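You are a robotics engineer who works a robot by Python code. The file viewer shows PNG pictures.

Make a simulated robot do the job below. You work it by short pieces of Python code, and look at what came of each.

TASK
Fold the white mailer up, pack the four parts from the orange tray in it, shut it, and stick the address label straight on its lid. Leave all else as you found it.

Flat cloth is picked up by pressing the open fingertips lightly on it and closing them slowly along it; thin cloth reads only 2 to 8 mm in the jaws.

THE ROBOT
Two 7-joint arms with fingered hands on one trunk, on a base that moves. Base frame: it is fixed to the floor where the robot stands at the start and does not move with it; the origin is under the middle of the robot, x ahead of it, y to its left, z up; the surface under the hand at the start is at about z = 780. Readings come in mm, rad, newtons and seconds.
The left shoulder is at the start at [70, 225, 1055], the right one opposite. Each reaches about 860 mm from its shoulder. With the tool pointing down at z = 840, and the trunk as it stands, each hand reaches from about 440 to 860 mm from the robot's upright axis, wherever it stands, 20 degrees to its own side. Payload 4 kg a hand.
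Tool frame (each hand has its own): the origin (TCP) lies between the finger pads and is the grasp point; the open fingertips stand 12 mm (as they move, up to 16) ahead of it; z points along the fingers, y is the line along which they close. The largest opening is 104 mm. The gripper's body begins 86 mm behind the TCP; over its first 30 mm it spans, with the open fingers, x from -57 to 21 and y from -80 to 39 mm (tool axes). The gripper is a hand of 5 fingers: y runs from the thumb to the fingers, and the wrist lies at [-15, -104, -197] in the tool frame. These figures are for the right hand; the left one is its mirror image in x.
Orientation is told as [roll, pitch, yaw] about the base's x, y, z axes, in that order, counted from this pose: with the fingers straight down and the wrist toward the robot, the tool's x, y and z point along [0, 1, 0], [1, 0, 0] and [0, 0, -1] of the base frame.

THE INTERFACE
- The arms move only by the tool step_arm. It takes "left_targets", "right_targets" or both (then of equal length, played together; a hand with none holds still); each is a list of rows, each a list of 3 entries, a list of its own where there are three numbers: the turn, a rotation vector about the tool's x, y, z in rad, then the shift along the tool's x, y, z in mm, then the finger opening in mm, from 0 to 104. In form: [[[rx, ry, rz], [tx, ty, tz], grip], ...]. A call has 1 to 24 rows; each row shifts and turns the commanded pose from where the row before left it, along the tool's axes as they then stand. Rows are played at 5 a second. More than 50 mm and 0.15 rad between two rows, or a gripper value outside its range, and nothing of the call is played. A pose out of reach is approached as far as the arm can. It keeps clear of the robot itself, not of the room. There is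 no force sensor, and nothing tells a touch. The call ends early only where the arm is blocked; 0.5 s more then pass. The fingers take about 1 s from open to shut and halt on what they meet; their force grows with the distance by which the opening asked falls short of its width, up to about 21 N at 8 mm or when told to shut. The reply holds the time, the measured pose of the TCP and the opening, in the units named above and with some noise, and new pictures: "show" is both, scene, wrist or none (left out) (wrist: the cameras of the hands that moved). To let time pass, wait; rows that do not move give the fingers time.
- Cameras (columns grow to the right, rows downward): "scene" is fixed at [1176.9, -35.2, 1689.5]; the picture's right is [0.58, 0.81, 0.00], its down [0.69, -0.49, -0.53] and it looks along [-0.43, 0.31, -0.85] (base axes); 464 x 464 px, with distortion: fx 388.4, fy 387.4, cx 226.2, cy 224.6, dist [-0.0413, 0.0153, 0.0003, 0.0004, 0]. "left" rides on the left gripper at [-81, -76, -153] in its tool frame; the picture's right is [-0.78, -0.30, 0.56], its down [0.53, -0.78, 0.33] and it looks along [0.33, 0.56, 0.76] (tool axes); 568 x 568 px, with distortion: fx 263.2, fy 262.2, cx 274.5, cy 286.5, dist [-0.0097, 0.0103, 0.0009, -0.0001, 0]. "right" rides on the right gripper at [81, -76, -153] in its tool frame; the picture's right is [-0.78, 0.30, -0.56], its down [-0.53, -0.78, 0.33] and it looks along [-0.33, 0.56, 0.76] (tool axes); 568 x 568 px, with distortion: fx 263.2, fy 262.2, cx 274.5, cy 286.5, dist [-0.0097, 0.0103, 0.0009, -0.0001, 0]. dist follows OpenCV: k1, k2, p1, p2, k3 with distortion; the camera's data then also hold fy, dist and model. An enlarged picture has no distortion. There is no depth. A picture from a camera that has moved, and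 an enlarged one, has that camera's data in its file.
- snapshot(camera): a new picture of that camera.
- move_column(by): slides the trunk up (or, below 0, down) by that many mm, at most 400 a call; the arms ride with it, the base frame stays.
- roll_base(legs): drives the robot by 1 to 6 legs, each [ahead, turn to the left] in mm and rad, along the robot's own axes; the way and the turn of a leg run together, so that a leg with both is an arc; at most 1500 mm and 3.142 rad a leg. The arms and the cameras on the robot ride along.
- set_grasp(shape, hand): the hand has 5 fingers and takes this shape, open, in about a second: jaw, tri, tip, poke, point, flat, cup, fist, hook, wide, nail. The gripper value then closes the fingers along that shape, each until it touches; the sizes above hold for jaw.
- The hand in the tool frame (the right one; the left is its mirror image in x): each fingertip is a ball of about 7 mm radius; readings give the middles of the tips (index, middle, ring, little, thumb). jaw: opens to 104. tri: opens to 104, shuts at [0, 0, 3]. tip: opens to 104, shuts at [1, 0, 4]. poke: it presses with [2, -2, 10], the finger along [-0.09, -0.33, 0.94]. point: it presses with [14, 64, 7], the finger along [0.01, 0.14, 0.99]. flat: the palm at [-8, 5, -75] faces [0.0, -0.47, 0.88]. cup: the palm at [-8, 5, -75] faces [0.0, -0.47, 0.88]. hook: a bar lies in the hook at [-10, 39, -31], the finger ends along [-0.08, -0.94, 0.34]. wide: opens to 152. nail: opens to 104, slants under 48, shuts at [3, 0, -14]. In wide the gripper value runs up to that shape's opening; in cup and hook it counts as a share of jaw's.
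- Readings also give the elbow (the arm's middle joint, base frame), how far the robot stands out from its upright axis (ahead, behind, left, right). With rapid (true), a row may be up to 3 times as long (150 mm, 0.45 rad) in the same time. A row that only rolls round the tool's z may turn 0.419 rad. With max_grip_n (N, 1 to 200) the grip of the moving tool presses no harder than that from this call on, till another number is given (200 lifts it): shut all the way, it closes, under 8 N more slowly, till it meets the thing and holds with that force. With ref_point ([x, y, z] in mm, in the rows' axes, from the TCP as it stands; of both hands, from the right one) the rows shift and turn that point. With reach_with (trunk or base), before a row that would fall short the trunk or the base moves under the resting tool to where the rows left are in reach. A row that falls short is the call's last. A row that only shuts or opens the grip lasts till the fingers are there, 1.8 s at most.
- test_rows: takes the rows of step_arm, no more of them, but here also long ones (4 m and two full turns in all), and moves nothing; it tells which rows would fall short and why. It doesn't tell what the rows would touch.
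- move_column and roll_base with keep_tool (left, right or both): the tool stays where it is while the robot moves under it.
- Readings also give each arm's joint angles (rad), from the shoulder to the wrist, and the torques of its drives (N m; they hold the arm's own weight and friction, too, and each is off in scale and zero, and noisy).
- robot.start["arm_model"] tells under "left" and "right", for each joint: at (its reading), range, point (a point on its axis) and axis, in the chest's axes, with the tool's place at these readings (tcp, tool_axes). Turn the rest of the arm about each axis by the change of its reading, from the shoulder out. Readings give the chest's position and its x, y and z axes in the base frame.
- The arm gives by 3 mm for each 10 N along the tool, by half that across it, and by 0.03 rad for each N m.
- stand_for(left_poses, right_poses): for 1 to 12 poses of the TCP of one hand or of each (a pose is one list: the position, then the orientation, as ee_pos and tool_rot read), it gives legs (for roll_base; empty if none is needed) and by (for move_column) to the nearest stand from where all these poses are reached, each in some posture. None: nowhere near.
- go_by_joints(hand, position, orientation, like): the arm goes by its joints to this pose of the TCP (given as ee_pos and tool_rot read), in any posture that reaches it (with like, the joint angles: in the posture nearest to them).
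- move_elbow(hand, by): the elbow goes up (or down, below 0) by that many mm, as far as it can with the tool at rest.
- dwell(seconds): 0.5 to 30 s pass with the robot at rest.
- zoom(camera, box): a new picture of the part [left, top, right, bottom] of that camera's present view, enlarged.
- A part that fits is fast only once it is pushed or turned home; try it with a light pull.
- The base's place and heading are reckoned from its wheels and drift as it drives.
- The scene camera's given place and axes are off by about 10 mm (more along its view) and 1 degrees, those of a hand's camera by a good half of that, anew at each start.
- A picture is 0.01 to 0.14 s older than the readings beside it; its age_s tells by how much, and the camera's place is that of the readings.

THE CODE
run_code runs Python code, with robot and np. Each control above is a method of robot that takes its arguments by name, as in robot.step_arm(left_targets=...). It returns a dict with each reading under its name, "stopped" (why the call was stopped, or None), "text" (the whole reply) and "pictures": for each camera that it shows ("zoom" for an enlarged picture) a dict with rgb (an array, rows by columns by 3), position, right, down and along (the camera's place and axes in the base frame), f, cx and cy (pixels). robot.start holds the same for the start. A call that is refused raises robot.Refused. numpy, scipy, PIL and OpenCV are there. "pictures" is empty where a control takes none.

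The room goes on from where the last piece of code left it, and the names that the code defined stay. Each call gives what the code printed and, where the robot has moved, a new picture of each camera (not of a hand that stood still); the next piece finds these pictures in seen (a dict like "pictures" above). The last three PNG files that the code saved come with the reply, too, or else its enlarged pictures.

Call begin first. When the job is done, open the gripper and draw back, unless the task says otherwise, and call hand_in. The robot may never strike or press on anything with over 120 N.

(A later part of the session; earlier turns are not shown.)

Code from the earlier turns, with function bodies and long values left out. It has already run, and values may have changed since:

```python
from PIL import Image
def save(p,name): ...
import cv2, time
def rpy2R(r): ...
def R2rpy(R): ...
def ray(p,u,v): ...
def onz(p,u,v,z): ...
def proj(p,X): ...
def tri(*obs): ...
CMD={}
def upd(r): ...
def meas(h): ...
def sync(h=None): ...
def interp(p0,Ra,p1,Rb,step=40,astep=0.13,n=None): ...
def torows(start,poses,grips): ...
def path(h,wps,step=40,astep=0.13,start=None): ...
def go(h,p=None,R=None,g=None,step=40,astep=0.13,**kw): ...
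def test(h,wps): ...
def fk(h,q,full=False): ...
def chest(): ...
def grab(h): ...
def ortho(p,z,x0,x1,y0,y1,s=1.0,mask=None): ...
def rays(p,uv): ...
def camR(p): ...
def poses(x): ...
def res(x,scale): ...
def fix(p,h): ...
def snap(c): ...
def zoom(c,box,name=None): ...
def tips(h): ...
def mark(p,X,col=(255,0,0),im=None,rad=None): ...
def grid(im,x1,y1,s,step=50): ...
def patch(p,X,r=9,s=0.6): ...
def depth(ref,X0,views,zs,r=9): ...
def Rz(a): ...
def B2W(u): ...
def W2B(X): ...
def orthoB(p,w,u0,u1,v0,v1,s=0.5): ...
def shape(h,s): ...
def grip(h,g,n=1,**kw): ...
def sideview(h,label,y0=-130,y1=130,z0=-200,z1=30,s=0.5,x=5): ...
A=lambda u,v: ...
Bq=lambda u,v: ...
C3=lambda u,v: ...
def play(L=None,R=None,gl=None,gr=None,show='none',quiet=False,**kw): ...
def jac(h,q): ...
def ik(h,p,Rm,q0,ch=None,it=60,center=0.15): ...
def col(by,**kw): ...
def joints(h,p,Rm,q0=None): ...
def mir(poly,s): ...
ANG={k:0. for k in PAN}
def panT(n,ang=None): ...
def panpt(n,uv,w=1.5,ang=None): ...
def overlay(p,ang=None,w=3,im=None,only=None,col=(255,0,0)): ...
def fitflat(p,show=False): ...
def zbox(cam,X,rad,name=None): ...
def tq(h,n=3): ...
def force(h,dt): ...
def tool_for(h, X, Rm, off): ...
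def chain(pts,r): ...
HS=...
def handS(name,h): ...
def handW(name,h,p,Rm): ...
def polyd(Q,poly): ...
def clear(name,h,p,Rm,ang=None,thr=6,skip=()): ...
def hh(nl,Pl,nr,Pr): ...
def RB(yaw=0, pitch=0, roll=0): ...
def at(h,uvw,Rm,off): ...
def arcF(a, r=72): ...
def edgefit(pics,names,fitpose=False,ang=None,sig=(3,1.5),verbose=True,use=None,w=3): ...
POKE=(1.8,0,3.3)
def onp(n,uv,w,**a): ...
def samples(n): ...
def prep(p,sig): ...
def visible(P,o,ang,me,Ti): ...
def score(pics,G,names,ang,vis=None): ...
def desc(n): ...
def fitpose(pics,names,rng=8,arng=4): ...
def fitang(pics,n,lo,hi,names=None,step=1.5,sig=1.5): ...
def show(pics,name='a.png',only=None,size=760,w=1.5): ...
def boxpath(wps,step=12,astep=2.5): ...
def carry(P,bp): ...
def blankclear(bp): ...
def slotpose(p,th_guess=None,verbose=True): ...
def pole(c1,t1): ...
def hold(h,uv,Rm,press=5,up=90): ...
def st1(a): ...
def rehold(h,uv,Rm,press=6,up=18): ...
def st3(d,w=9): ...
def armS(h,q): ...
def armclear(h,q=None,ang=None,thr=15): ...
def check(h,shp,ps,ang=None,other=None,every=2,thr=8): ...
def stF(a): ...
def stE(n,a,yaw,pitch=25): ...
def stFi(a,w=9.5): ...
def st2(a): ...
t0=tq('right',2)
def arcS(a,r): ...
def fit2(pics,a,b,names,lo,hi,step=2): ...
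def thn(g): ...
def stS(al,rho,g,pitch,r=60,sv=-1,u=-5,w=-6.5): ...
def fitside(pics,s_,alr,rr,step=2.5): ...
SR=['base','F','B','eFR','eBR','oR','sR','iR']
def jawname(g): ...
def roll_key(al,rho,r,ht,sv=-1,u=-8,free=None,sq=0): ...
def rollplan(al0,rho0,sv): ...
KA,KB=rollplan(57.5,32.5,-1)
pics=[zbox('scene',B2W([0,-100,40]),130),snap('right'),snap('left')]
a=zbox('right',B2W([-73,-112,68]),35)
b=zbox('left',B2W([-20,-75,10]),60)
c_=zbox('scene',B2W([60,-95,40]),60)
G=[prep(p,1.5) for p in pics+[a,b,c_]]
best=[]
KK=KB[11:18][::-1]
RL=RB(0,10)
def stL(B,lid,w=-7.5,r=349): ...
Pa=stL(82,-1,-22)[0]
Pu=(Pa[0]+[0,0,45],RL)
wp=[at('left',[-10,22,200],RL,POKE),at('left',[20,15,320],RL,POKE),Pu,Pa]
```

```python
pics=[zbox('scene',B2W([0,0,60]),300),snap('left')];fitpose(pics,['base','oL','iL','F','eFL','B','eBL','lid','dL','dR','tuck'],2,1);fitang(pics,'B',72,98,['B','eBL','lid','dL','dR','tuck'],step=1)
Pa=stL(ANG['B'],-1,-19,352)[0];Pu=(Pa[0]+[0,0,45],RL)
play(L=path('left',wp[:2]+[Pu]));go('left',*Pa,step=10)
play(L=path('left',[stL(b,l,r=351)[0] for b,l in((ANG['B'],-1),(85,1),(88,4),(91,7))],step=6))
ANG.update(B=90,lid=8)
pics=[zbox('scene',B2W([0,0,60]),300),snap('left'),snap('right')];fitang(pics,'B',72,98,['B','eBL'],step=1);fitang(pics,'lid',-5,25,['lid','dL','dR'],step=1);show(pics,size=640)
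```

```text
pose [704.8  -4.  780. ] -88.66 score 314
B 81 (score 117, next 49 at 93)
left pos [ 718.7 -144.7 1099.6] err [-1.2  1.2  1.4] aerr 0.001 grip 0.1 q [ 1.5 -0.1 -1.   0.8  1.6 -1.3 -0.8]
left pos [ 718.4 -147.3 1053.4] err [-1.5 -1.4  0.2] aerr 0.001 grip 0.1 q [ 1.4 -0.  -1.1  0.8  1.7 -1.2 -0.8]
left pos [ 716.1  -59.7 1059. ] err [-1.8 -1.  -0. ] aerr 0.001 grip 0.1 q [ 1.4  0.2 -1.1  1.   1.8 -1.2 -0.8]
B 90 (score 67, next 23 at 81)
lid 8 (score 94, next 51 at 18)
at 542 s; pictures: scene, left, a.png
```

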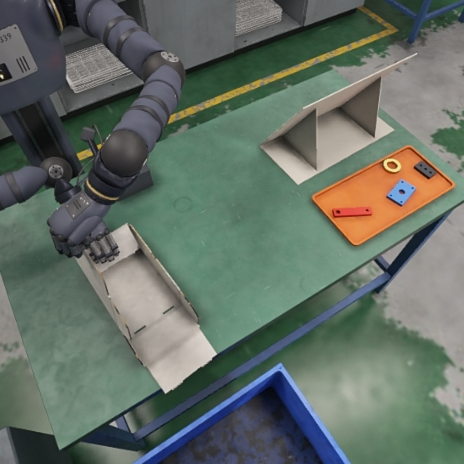

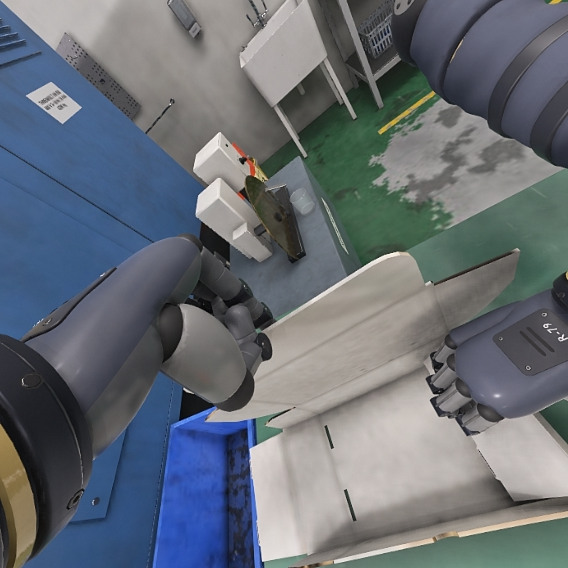

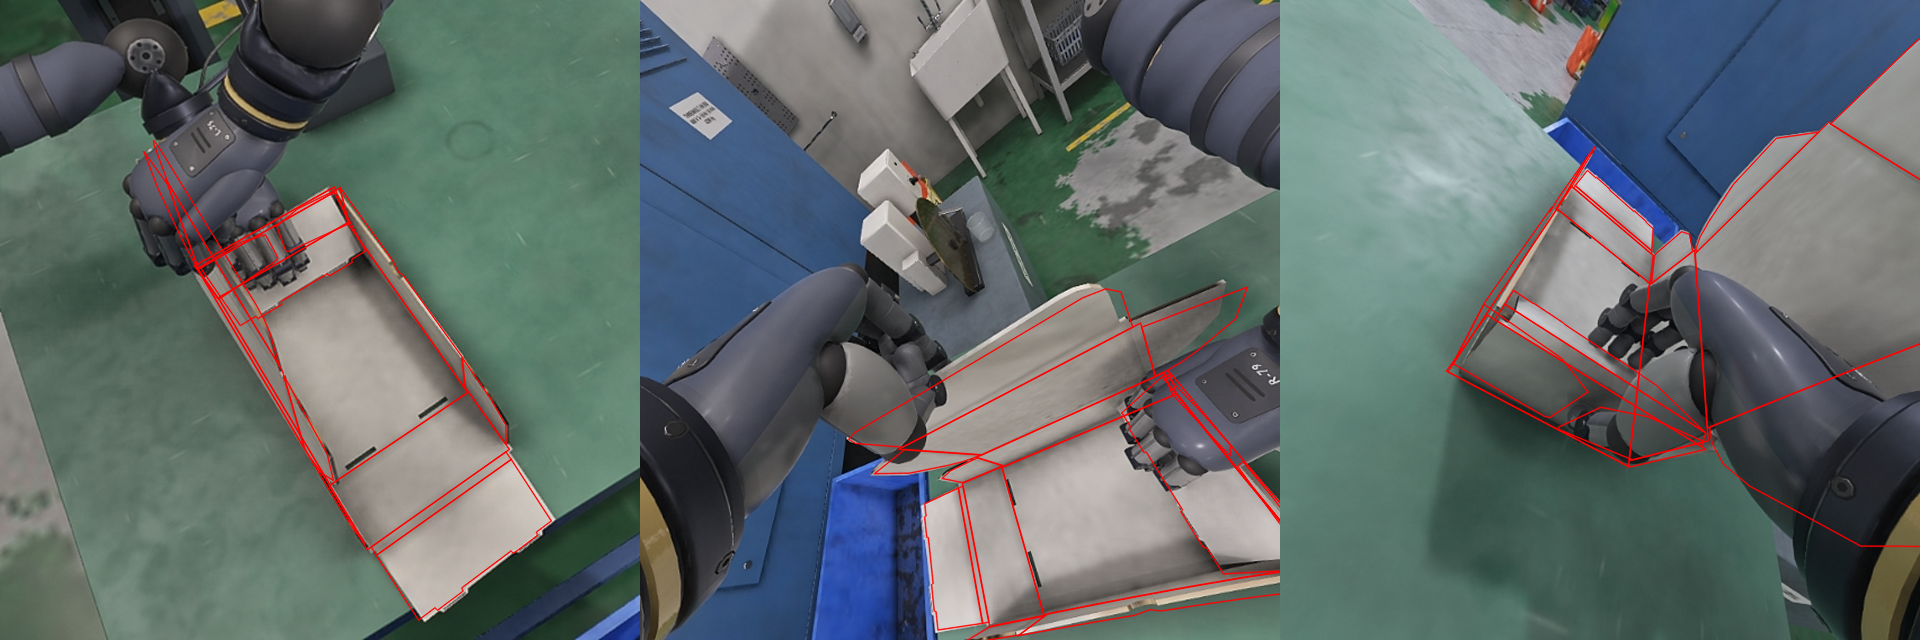

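```python
KK=KB[12:18]
play(R=[k[0] for k in KK for _ in(0,1)],gr=[k[2] for k in KK for _ in (0,1)]);print(KK[-1][2],W2B(tips('right')))
a=zbox('right',B2W([-73,-112,68]),35);b=zbox('left',B2W([-20,-90,20]),80);c_=zbox('scene',B2W([0,-95,40]),100)
Image.fromarray(np.hstack([(255*(cv2.resize(p['rgb'],(640,640))/255.)**0.8).astype(np.uint8) for p in (a,b,c_)])).save('a.png')
```

```text
right pos [593.6  -3.7 821.4] err [-2.3 -0.4  2.3] aerr 0.006 grip 27.1 q [ 1.   0.4 -1.6  1.8  0.4 -1.4  1.5]
26.236150876883713 [[  -9.3  -91.1   35.9]
 [   8.3  -90.    36.8]
 [  25.7  -89.1   40.7]
 [  40.   -88.1   52.3]
 [  -2.  -131.3   40. ]]
at 545 s; pictures: scene, right, a.png
```

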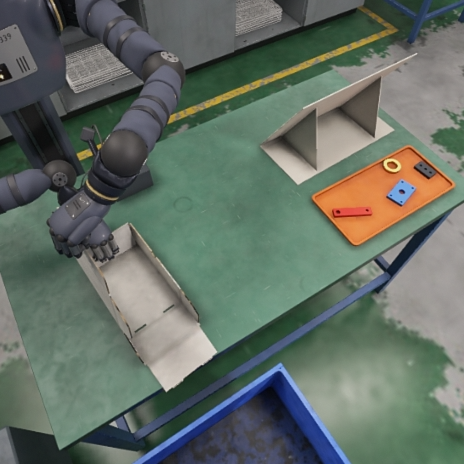

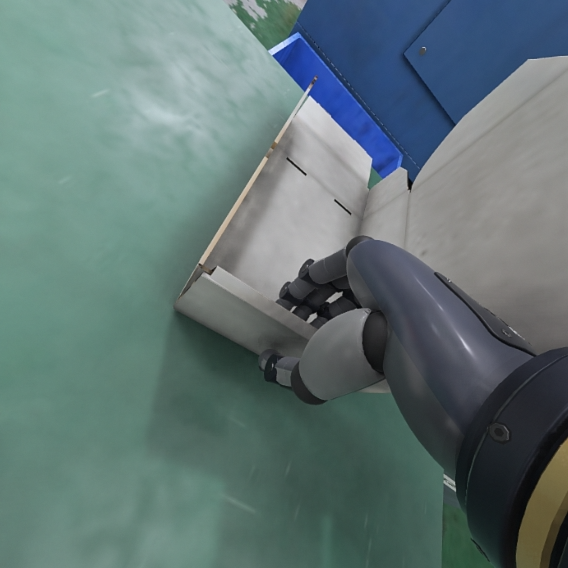

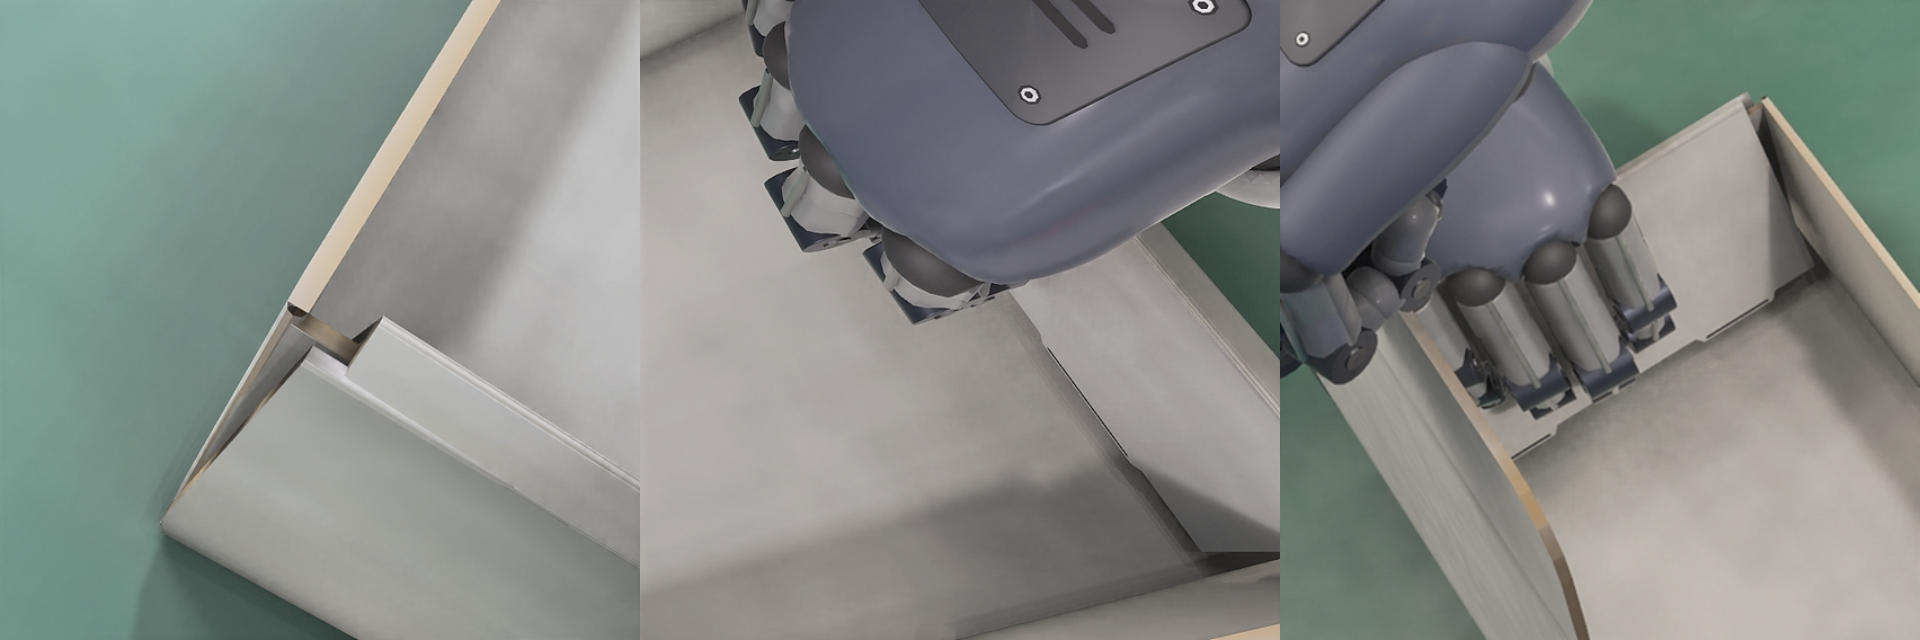

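```python
KK=KB[18:]
play(R=[k[0] for k in KK for _ in(0,1,2)],gr=[k[2] for k in KK for _ in (0,1,2)]);print(KK[-1][2],W2B(tips('right')))
grip('right',7,3);print(W2B(tips('right')))
a=zbox('right',B2W([-73,-112,68]),35);b=zbox('left',B2W([-30,-105,10]),50);c_=zbox('scene',B2W([-20,-105,30]),80)
Image.fromarray(np.hstack([(255*(cv2.resize(p['rgb'],(640,640))/255.)**0.8).astype(np.uint8) for p in (a,b,c_)])).save('a.png')
```

```text
right pos [587.9  -4.6 817.3] err [-0.9 -1.1  1.9] aerr 0.002 grip 11.5 q [ 1.   0.4 -1.5  1.8  0.5 -1.4  1.4]
11.672504656604815 [[  -7.8 -106.4   31.4]
 [   8.2 -104.5   31.5]
 [  24.8 -103.1   35.7]
 [  41.  -104.3   47.3]
 [  -1.6 -126.6   36.2]]
right pos [587.7  -4.6 817. ] err [-1.1 -1.1  1.6] aerr 0.003 grip 9.6 q [ 1.   0.4 -1.5  1.8  0.5 -1.4  1.4]
[[  -8.  -107.2   31.9]
 [   8.5 -105.2   32.5]
 [  24.1 -104.2   35.9]
 [  41.  -106.2   47.6]
 [  -1.4 -126.    35.7]]
at 550 s; pictures: scene, right, a.png
```

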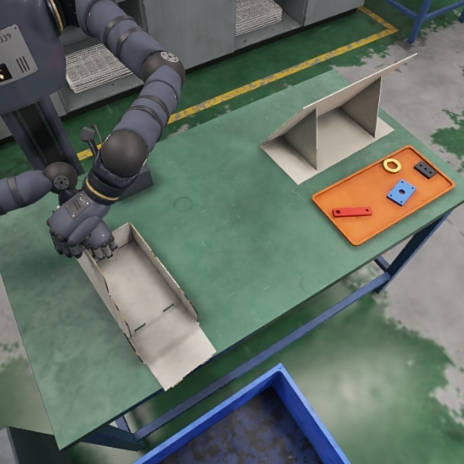

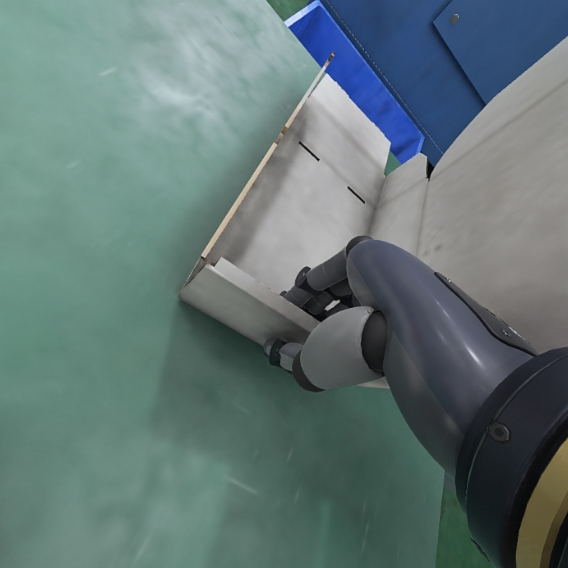

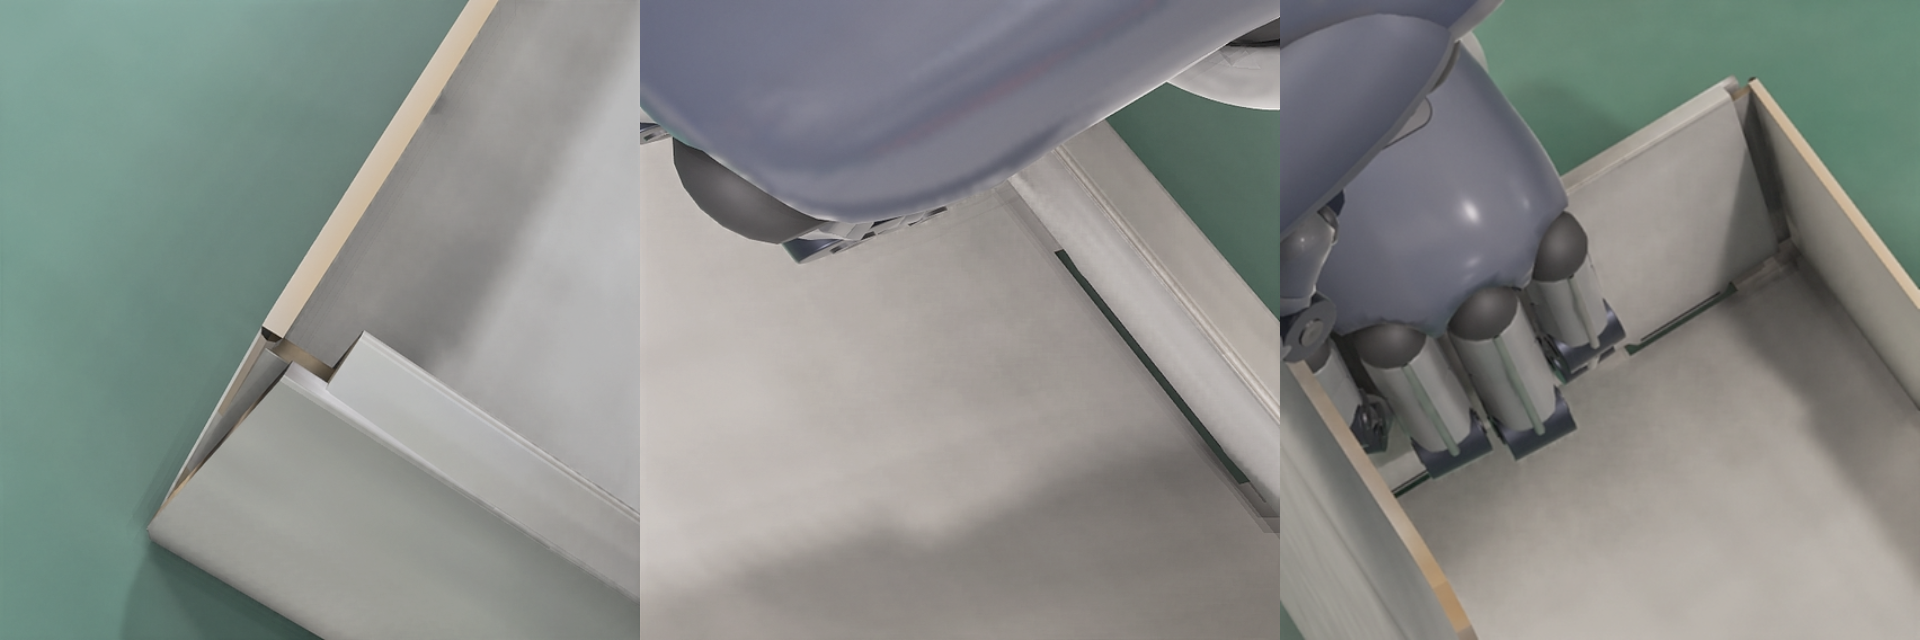

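```python
c_=zbox('scene',B2W([-45,-111,8]),40);b=zbox('left',B2W([-40,-111,4]),25)
pics=[zbox('scene',B2W([0,0,40]),200),snap('left'),snap('right')];fitpose(pics,['base','oL','iL','F','eFL'],2,1);fitang(pics,'F',78,98,['F','eFL'],step=1)
ANG.update(oR=90,sR=90,iR=90,eFR=90,eBR=90)
Image.fromarray(np.hstack([(255*(cv2.resize(p['rgb'],(760,760))/255.)**0.8).astype(np.uint8) for p in (c_,b)])).save('a.png');show([c_,b],'b.png',only=['base','iR'],w=0)
```

```text
pose [703.1  -2.3 780. ] -87.88 score 347
F 86 (score 133, next 96 at 96)
at 550 s; pictures: a.png, b.png
```

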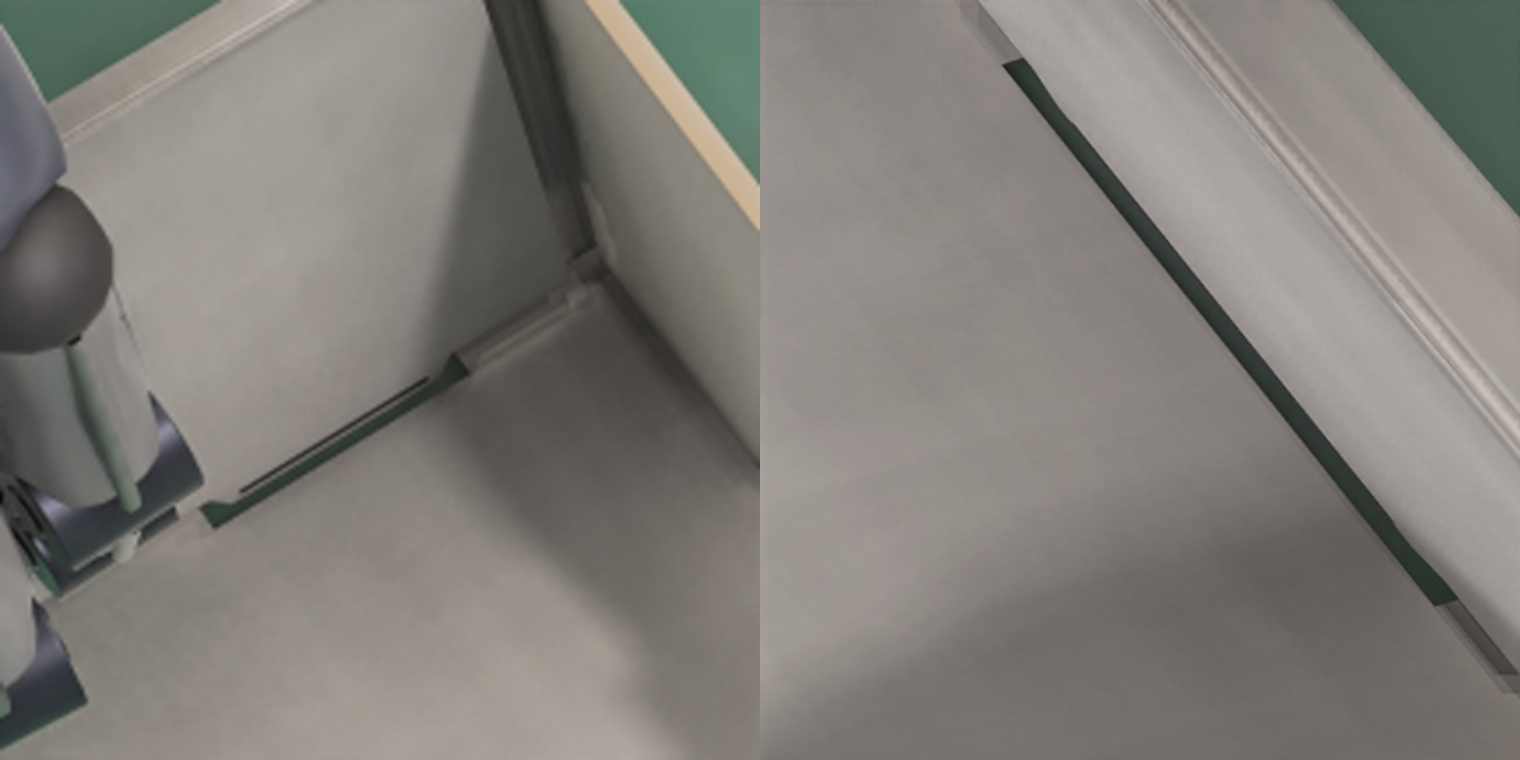

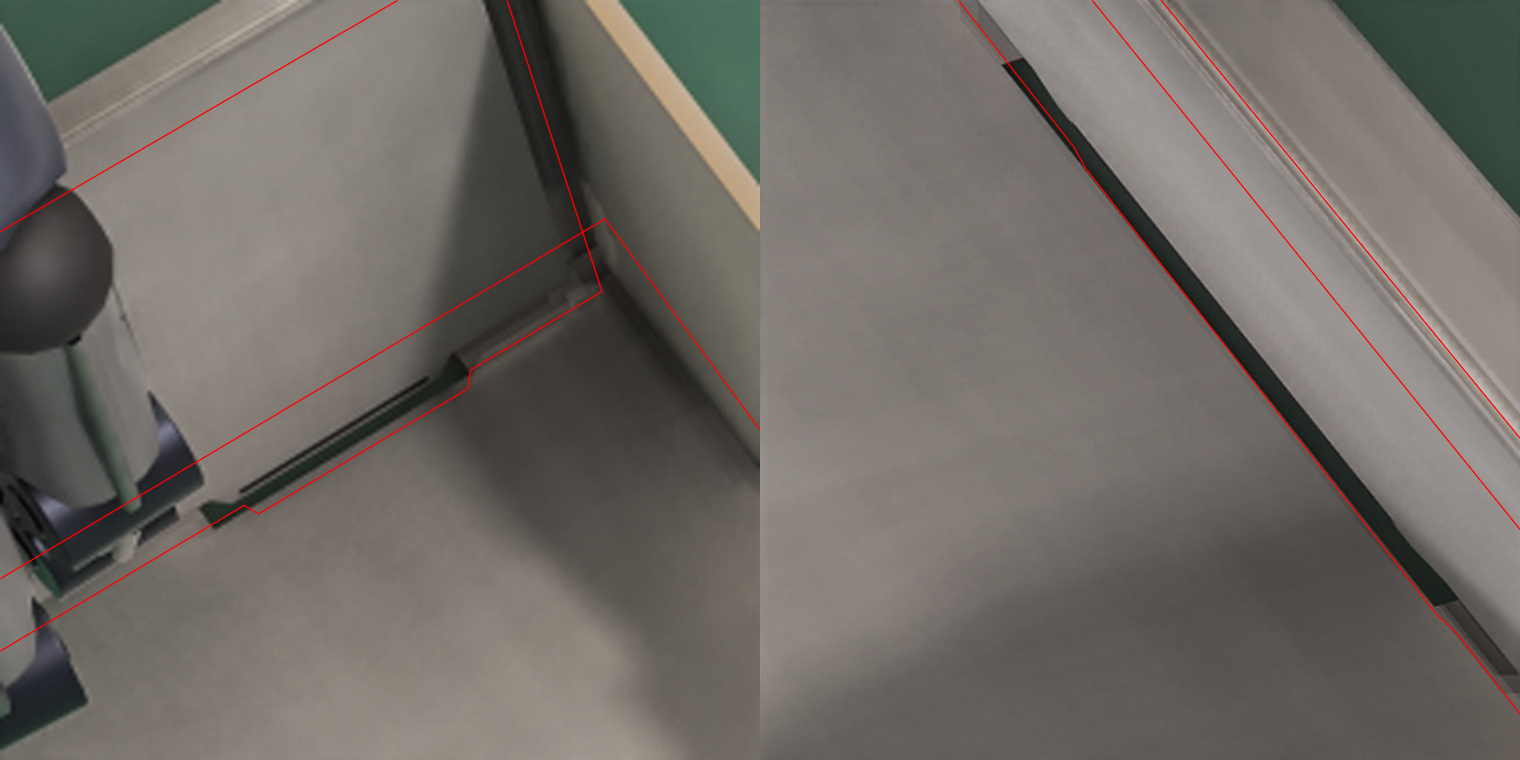

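```python
play(L=path('left',[stL(b,l,r=351)[0] for b,l in((90,4),(90,0),(89,-3))],step=6))
go('left',CMD['left'][0]+[0,0,45],step=15,quiet=True)
ANG.update(B=90,lid=0,sR=75,iR=105)
RL=RB(0,22)
def stFp(a,v=-70,r=135):
    ang=dict(ANG,F=a);return at('left',panpt('F',(-r,v),-6.5,ang)[0],RL,POKE),ang
Pa=stFp(70)[0]
wp=[at('left',[-60,0,320],RL,POKE),at('left',[-130,-40,150],RL,POKE),(Pa[0]+[0,10,50],RL),Pa]
check('left','poke',path('left',wp)+[stFp(91)[0]],other=jawname(9),thr=4,every=2)
play(L=path('left',wp[:3]));go('left',*Pa,step=15)
play(L=path('left',[stFp(a)[0] for a in (80,85,88,91)],step=4));print(W2B(tips('left')[0]))
pics=[zbox('scene',B2W([0,0,40]),200),snap('left'),snap('right')];fitpose(pics,['base','oL','iL'],2,1);fitang(pics,'F',78,98,['F','eFL'],step=1);fitang(pics,'B',72,98,['B','eBL','lid','dL','dR'],step=1)
c_=zbox('scene',B2W([-45,-111,8]),40);a=zbox('right',B2W([-73,-112,68]),35)
Image.fromarray(np.hstack([(255*(cv2.resize(p['rgb'],(760,760))/255.)**0.8).astype(np.uint8) for p in (c_,a)])).save('a.png')
```

```text
left pos [ 718.7 -101.4 1058.9] err [0.1 0.1 0.3] aerr 0.001 grip 0.1 q [ 1.4  0.1 -1.1  0.9  1.7 -1.2 -0.8]
  14 [631.9  79.3 843.7] [('index', 'F', -6)]
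checked 15 q end [ 0.7  0.6 -0.9  1.4  1.8 -1.1 -1.3]
left pos [630.4 110.5 888.5] err [-0.7  0.5  1.2] aerr 0.007 grip 0.1 q [ 0.8  0.7 -0.9  1.5  1.9 -1.1 -1.2]
left pos [631.  100.6 838.3] err [-0.1  0.6  1. ] aerr 0.007 grip 0.1 q [ 0.8  0.7 -0.9  1.4  1.9 -1.  -1.3]
left pos [631.2  80.5 844.5] err [-0.7  1.2  0.8] aerr 0.008 grip 0.1 q [ 0.8  0.6 -1.   1.4  1.9 -1.  -1.3]
[-86.8 -71.3  61.7]
pose [702.7  -5.8 780. ] -87.94 score 145
F 84 (score 97, next 76 at 93)
B 91 (score 130, next 42 at 79)
at 559 s; pictures: scene, left, a.png
```

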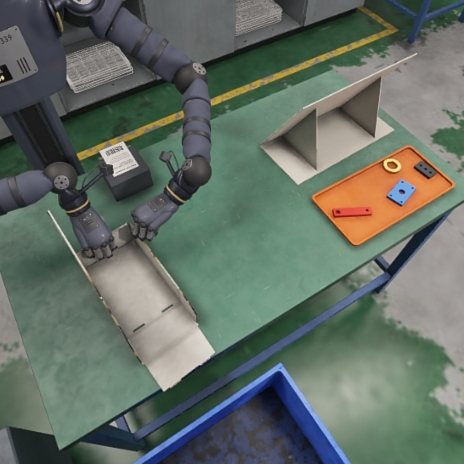

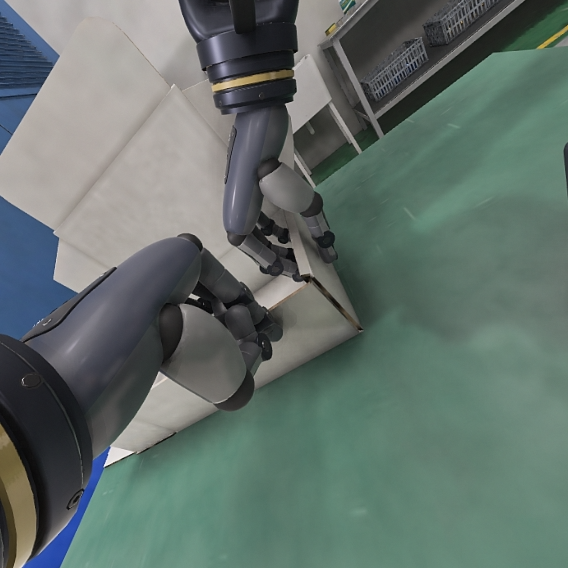

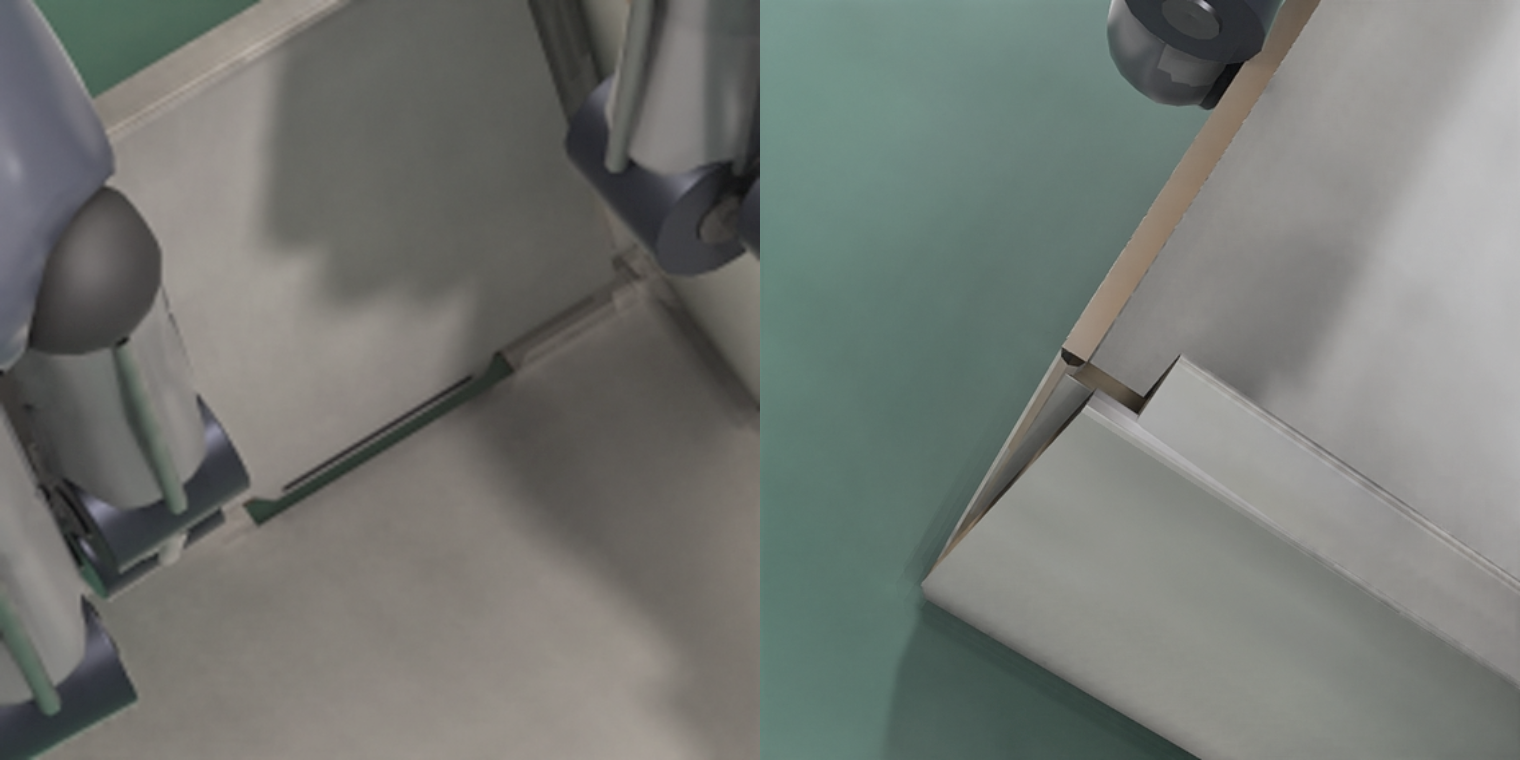

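```python
def look(name='a.png',sv=-1):
    c_=zbox('scene',B2W([-45,111*sv,8]),40);a=zbox('right' if sv<0 else 'left',B2W([-73,112*sv,68]),35)
    return [(255*(cv2.resize(p['rgb'],(640,640))/255.)**0.8).astype(np.uint8) for p in (c_,a)]
grip('right',15,3)
go('left',CMD['left'][0]+B2W([4,0,0])-B2W([0,0,0]),step=2);print(W2B(tips('left')[0]))
i1=look()
grip('right',9,3)
go('right',CMD['right'][0]+[0,0,-5],step=1.5);print(W2B(tips('right')))
i2=look()
Image.fromarray(np.vstack([np.hstack(i1),np.hstack(i2)])).save('a.png')
```

```text
right pos [587.7  -4.6 817. ] err [-1.1 -1.1  1.6] aerr 0.002 grip 13.7 q [ 1.1  0.4 -1.6  1.8  0.5 -1.4  1.4]
left pos [630.9  75.6 844.6] err [-1.1  0.3  0.9] aerr 0.006 grip 0.1 q [ 0.8  0.6 -1.   1.4  1.9 -1.  -1.3]
[-83.9 -71.3  62.4]
right pos [587.6  -4.6 817.2] err [-1.2 -1.1  1.8] aerr 0.002 grip 11.3 q [ 1.1  0.4 -1.6  1.8  0.5 -1.4  1.4]
right pos [587.6  -4.7 812.9] err [-1.2 -1.2  2.5] aerr 0.002 grip 7.7 q [ 1.1  0.4 -1.6  1.8  0.5 -1.4  1.4]
[[ -11.5 -103.7   26.6]
 [   5.5 -104.1   27.3]
 [  22.  -103.4   31.2]
 [  36.3 -104.6   44.5]
 [  -5.8 -126.8   31.1]]
at 565 s; pictures: scene, right, left, a.png
```

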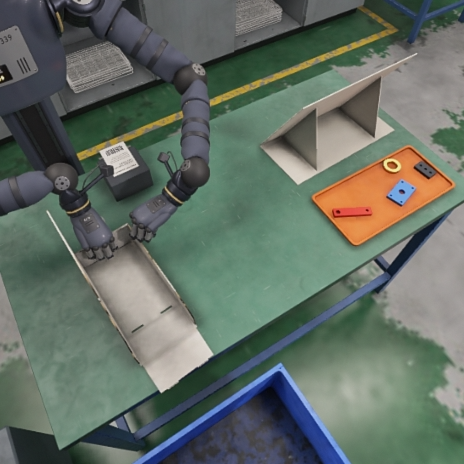

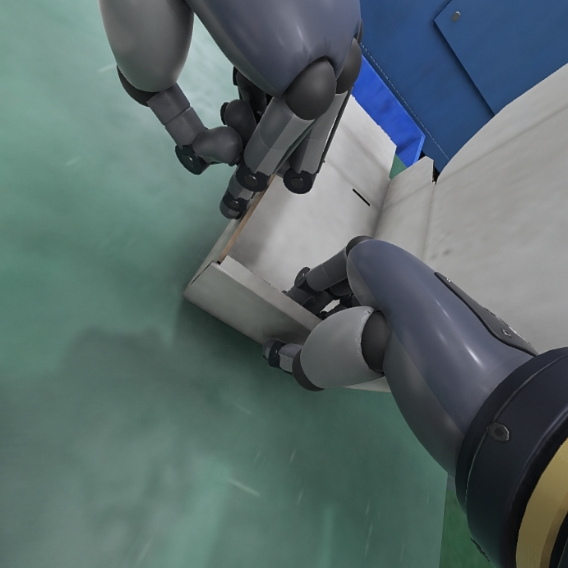

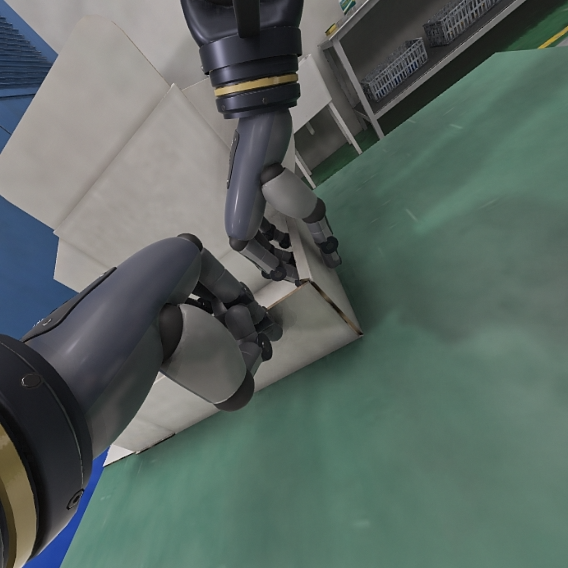

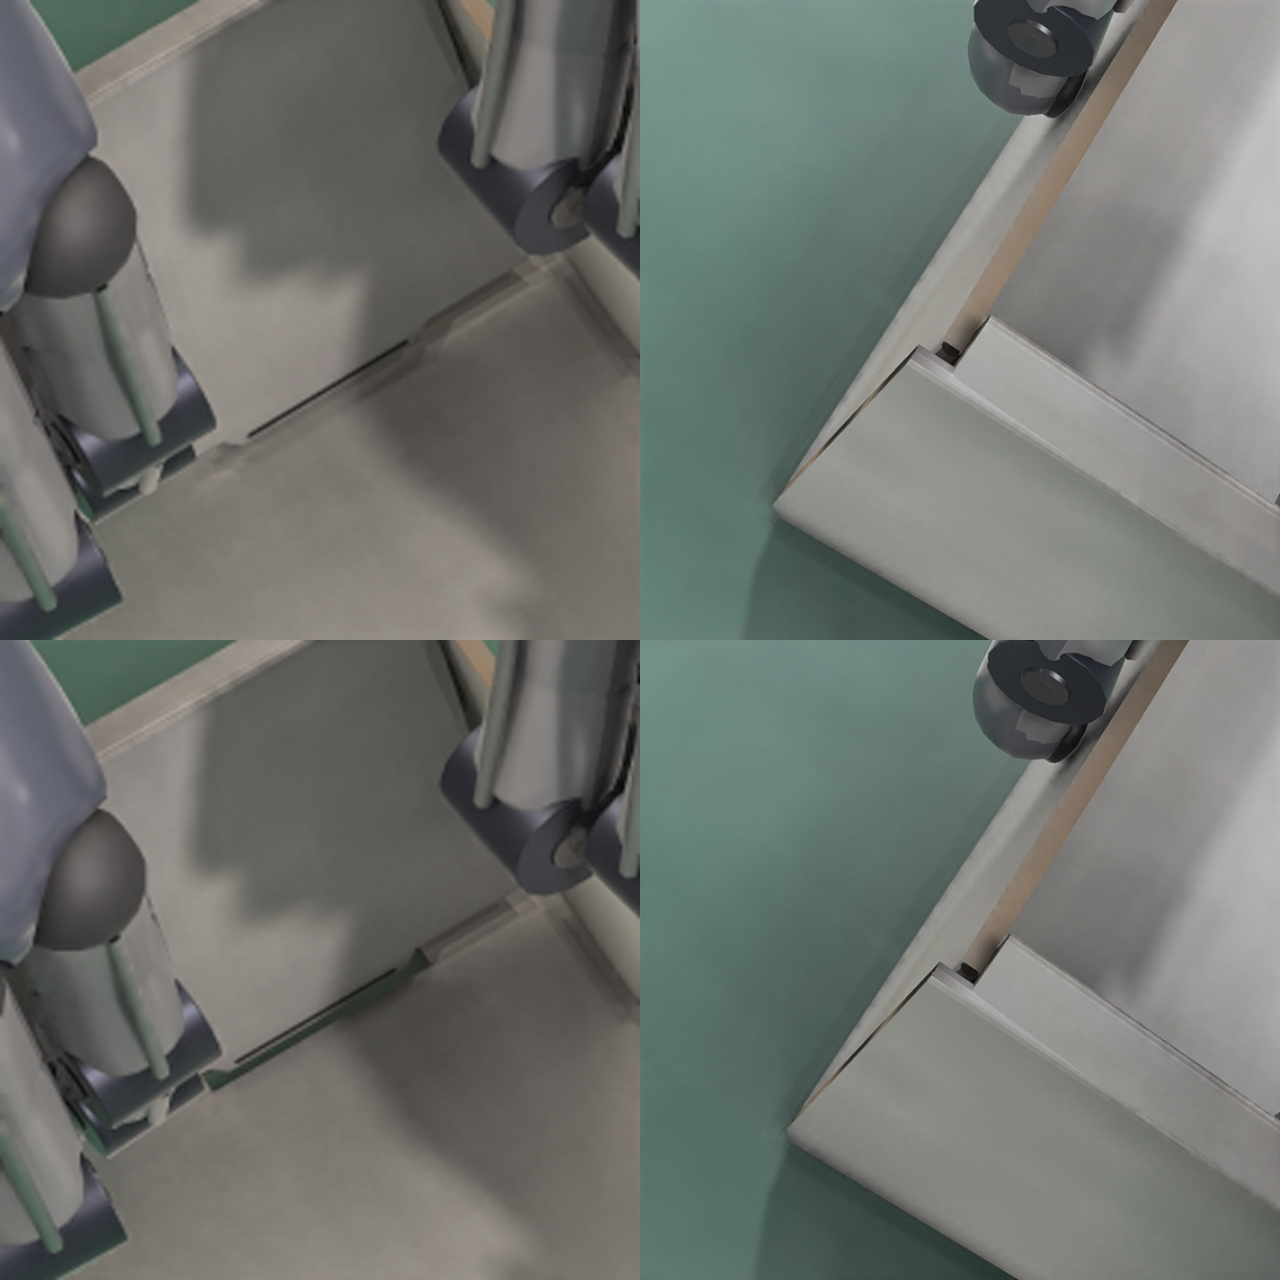

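```python
pics=[zbox('scene',B2W([0,0,40]),200),snap('left'),snap('right')];ANG.update(F=91,B=91)
fitpose(pics,['base','oL','iL','F','eFL','oR'],3,1.5)
for yaw in (0,-20,-40):
  for pt in (10,25,35):
    P=at('left',[-52,-115,83],RB(yaw,pt),POKE);print(yaw,pt,hh('poke',P,jawname(9),CMD['right']),clear('poke','left',*P,thr=4))
show(pics,size=640,only=SR)
```

```text
pose [699.   -4.7 780. ] -89.42 score 189
0 10 (-3, 'middle', 'palm') [('index', 'oR', 4), ('index', 'sR', 1), ('index', 'iR', 1)]
0 25 (7, 'middle', 'palm') [('index', 'sR', 2), ('index', 'iR', 2)]
0 35 (14, 'middle', 'palm') [('index', 'sR', 3), ('index', 'iR', 3)]
-20 10 (-7, 'ring', 'palm') [('index', 'oR', 3), ('index', 'sR', 2), ('index', 'iR', 2)]
-20 25 (4, 'middle', 'palm') [('index', 'sR', 3), ('index', 'iR', 3)]
-20 35 (11, 'middle', 'palm') [('index', 'sR', 4), ('index', 'iR', 4)]
-40 10 (-11, 'ring', 'palm') [('index', 'oR', 3), ('index', 'sR', 2), ('index', 'iR', 3)]
-40 25 (-3, 'ring', 'palm') [('index', 'sR', 3), ('index', 'iR', 4)]
-40 35 (3, 'ring', 'palm') [('index', 'sR', 4)]
at 565 s; pictures: a.png
```

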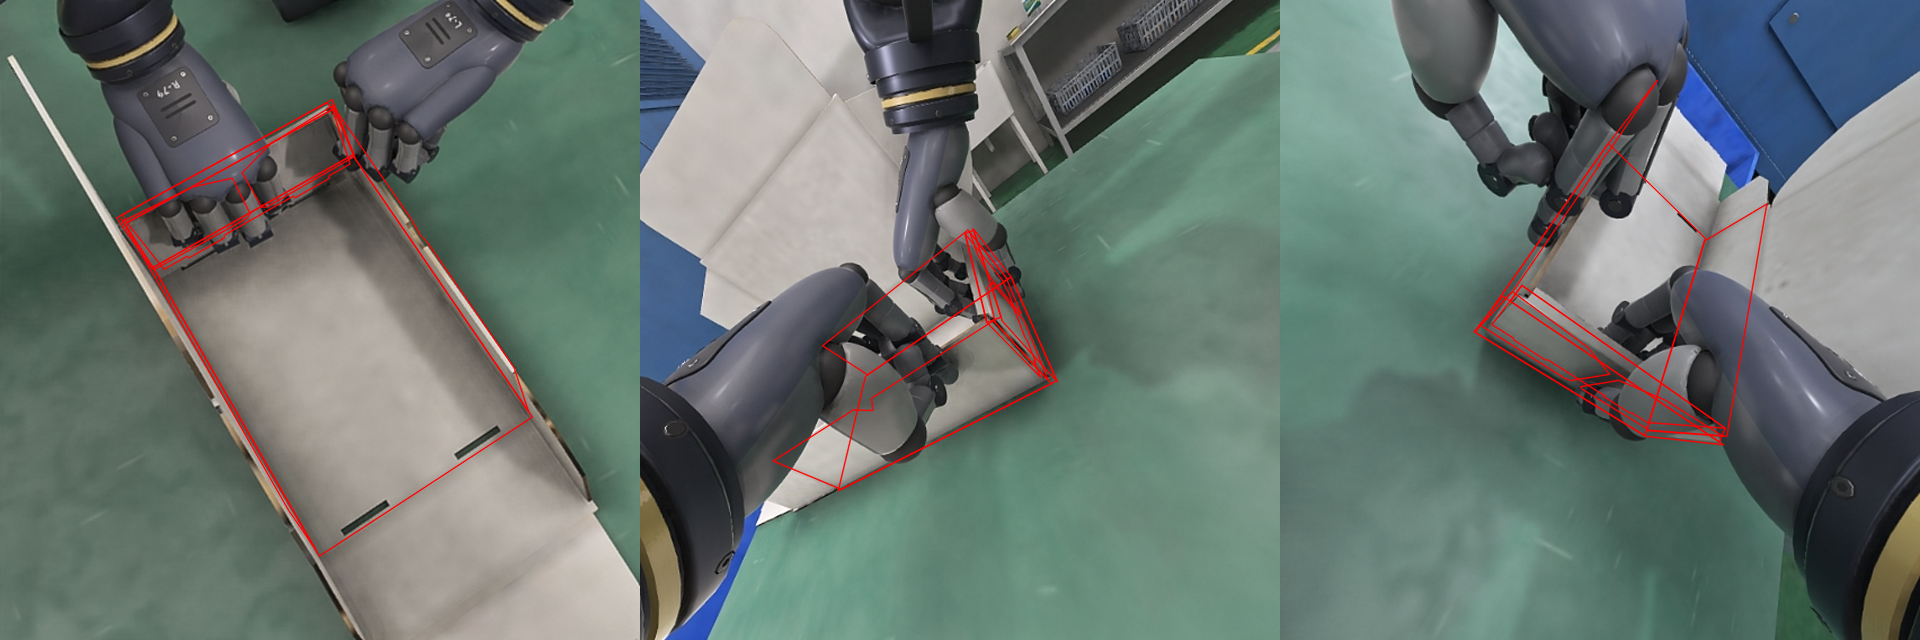

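```python
ps_=zbox('scene',B2W([0,60,0]),220);slotpose(ps_);fitpose([ps_],['base','oL','iL'],1.5,0.7)
grip('right',3,3);i1=look()
go('right',CMD['right'][0]+[0,0,-4],step=1);print(W2B(tips('right')))
i2=look()
Image.fromarray(np.vstack([np.hstack(i1),np.hstack(i2)])).save('a.png')
```

```text
slots 2 [702.6  -7.8 780. ] -88.55
pose [703.5  -8.2 780. ] -88.49 score 104
right pos [585.4  -5.5 813. ] err [-3.4 -2.   2.6] aerr 0.002 grip 8.2 q [ 1.1  0.4 -1.6  1.8  0.5 -1.4  1.4]
right pos [587.1  -5.2 811.8] err [-1.7 -1.7  5.4] aerr 0.005 grip 9.1 q [ 1.1  0.4 -1.6  1.8  0.5 -1.4  1.4]
[[ -11.7 -106.4   27.9]
 [   5.4 -105.3   27.7]
 [  22.6 -105.7   30.3]
 [  35.4 -105.4   43.4]
 [  -6.1 -125.6   31.3]]
at 567 s; pictures: scene, a.png
```

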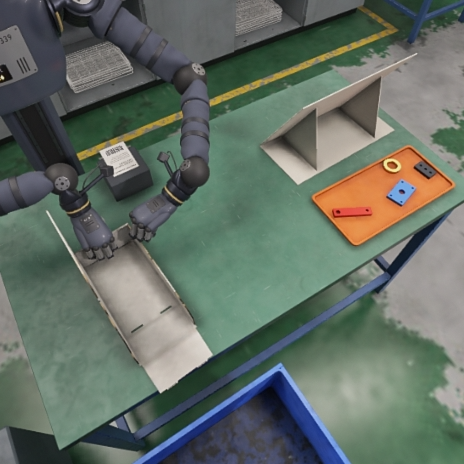

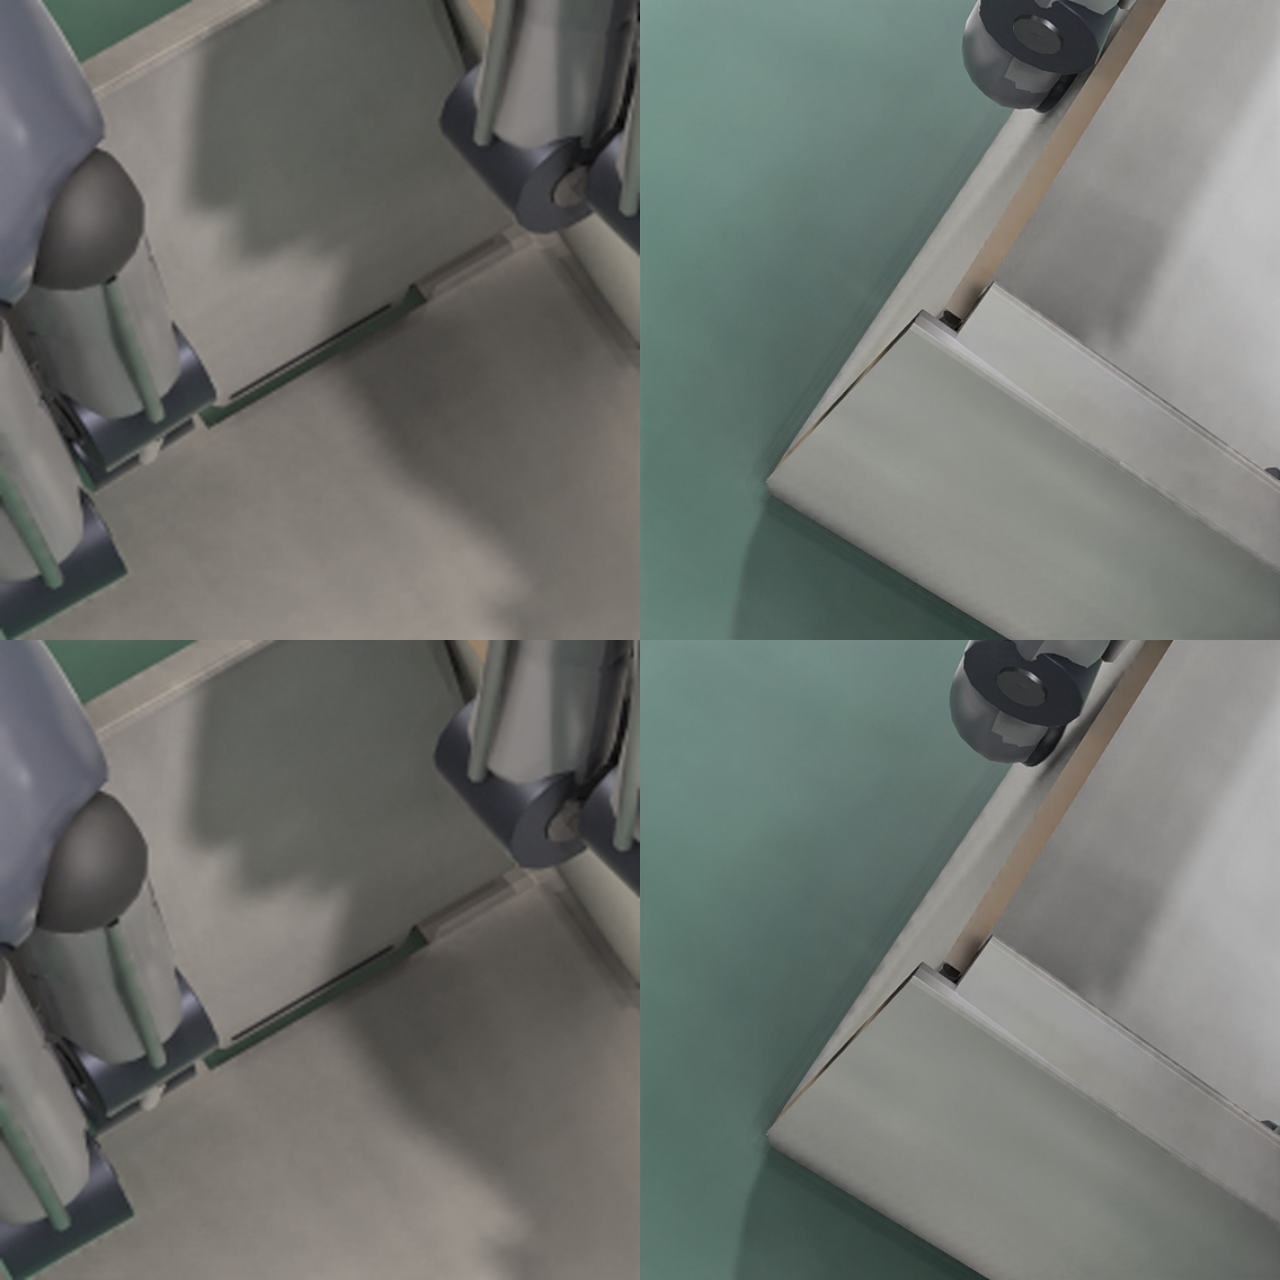

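```python
go('right',CMD['right'][0]+[0,0,3],step=1)
out=[]
for g in (9,13,17):
    grip('right',g,4);out.append(look()[0])
Image.fromarray(np.hstack(out)).save('a.png')
```

```text
right pos [587.   -5.2 812.1] err [-1.8 -1.7  2.7] aerr 0.003 grip 9.0 q [ 1.1  0.4 -1.6  1.8  0.5 -1.4  1.4]
right pos [587.2  -5.  811.4] err [-1.6 -1.5  2. ] aerr 0.003 grip 10.9 q [ 1.1  0.4 -1.6  1.8  0.5 -1.4  1.4]
right pos [587.9  -4.7 810.3] err [-0.9 -1.2  0.9] aerr 0.001 grip 15.3 q [ 1.1  0.4 -1.6  1.8  0.5 -1.4  1.4]
right pos [588.   -4.7 810. ] err [-0.8 -1.2  0.6] aerr 0.002 grip 18.1 q [ 1.1  0.4 -1.6  1.8  0.5 -1.4  1.4]
at 572 s; pictures: scene, right, a.png
```

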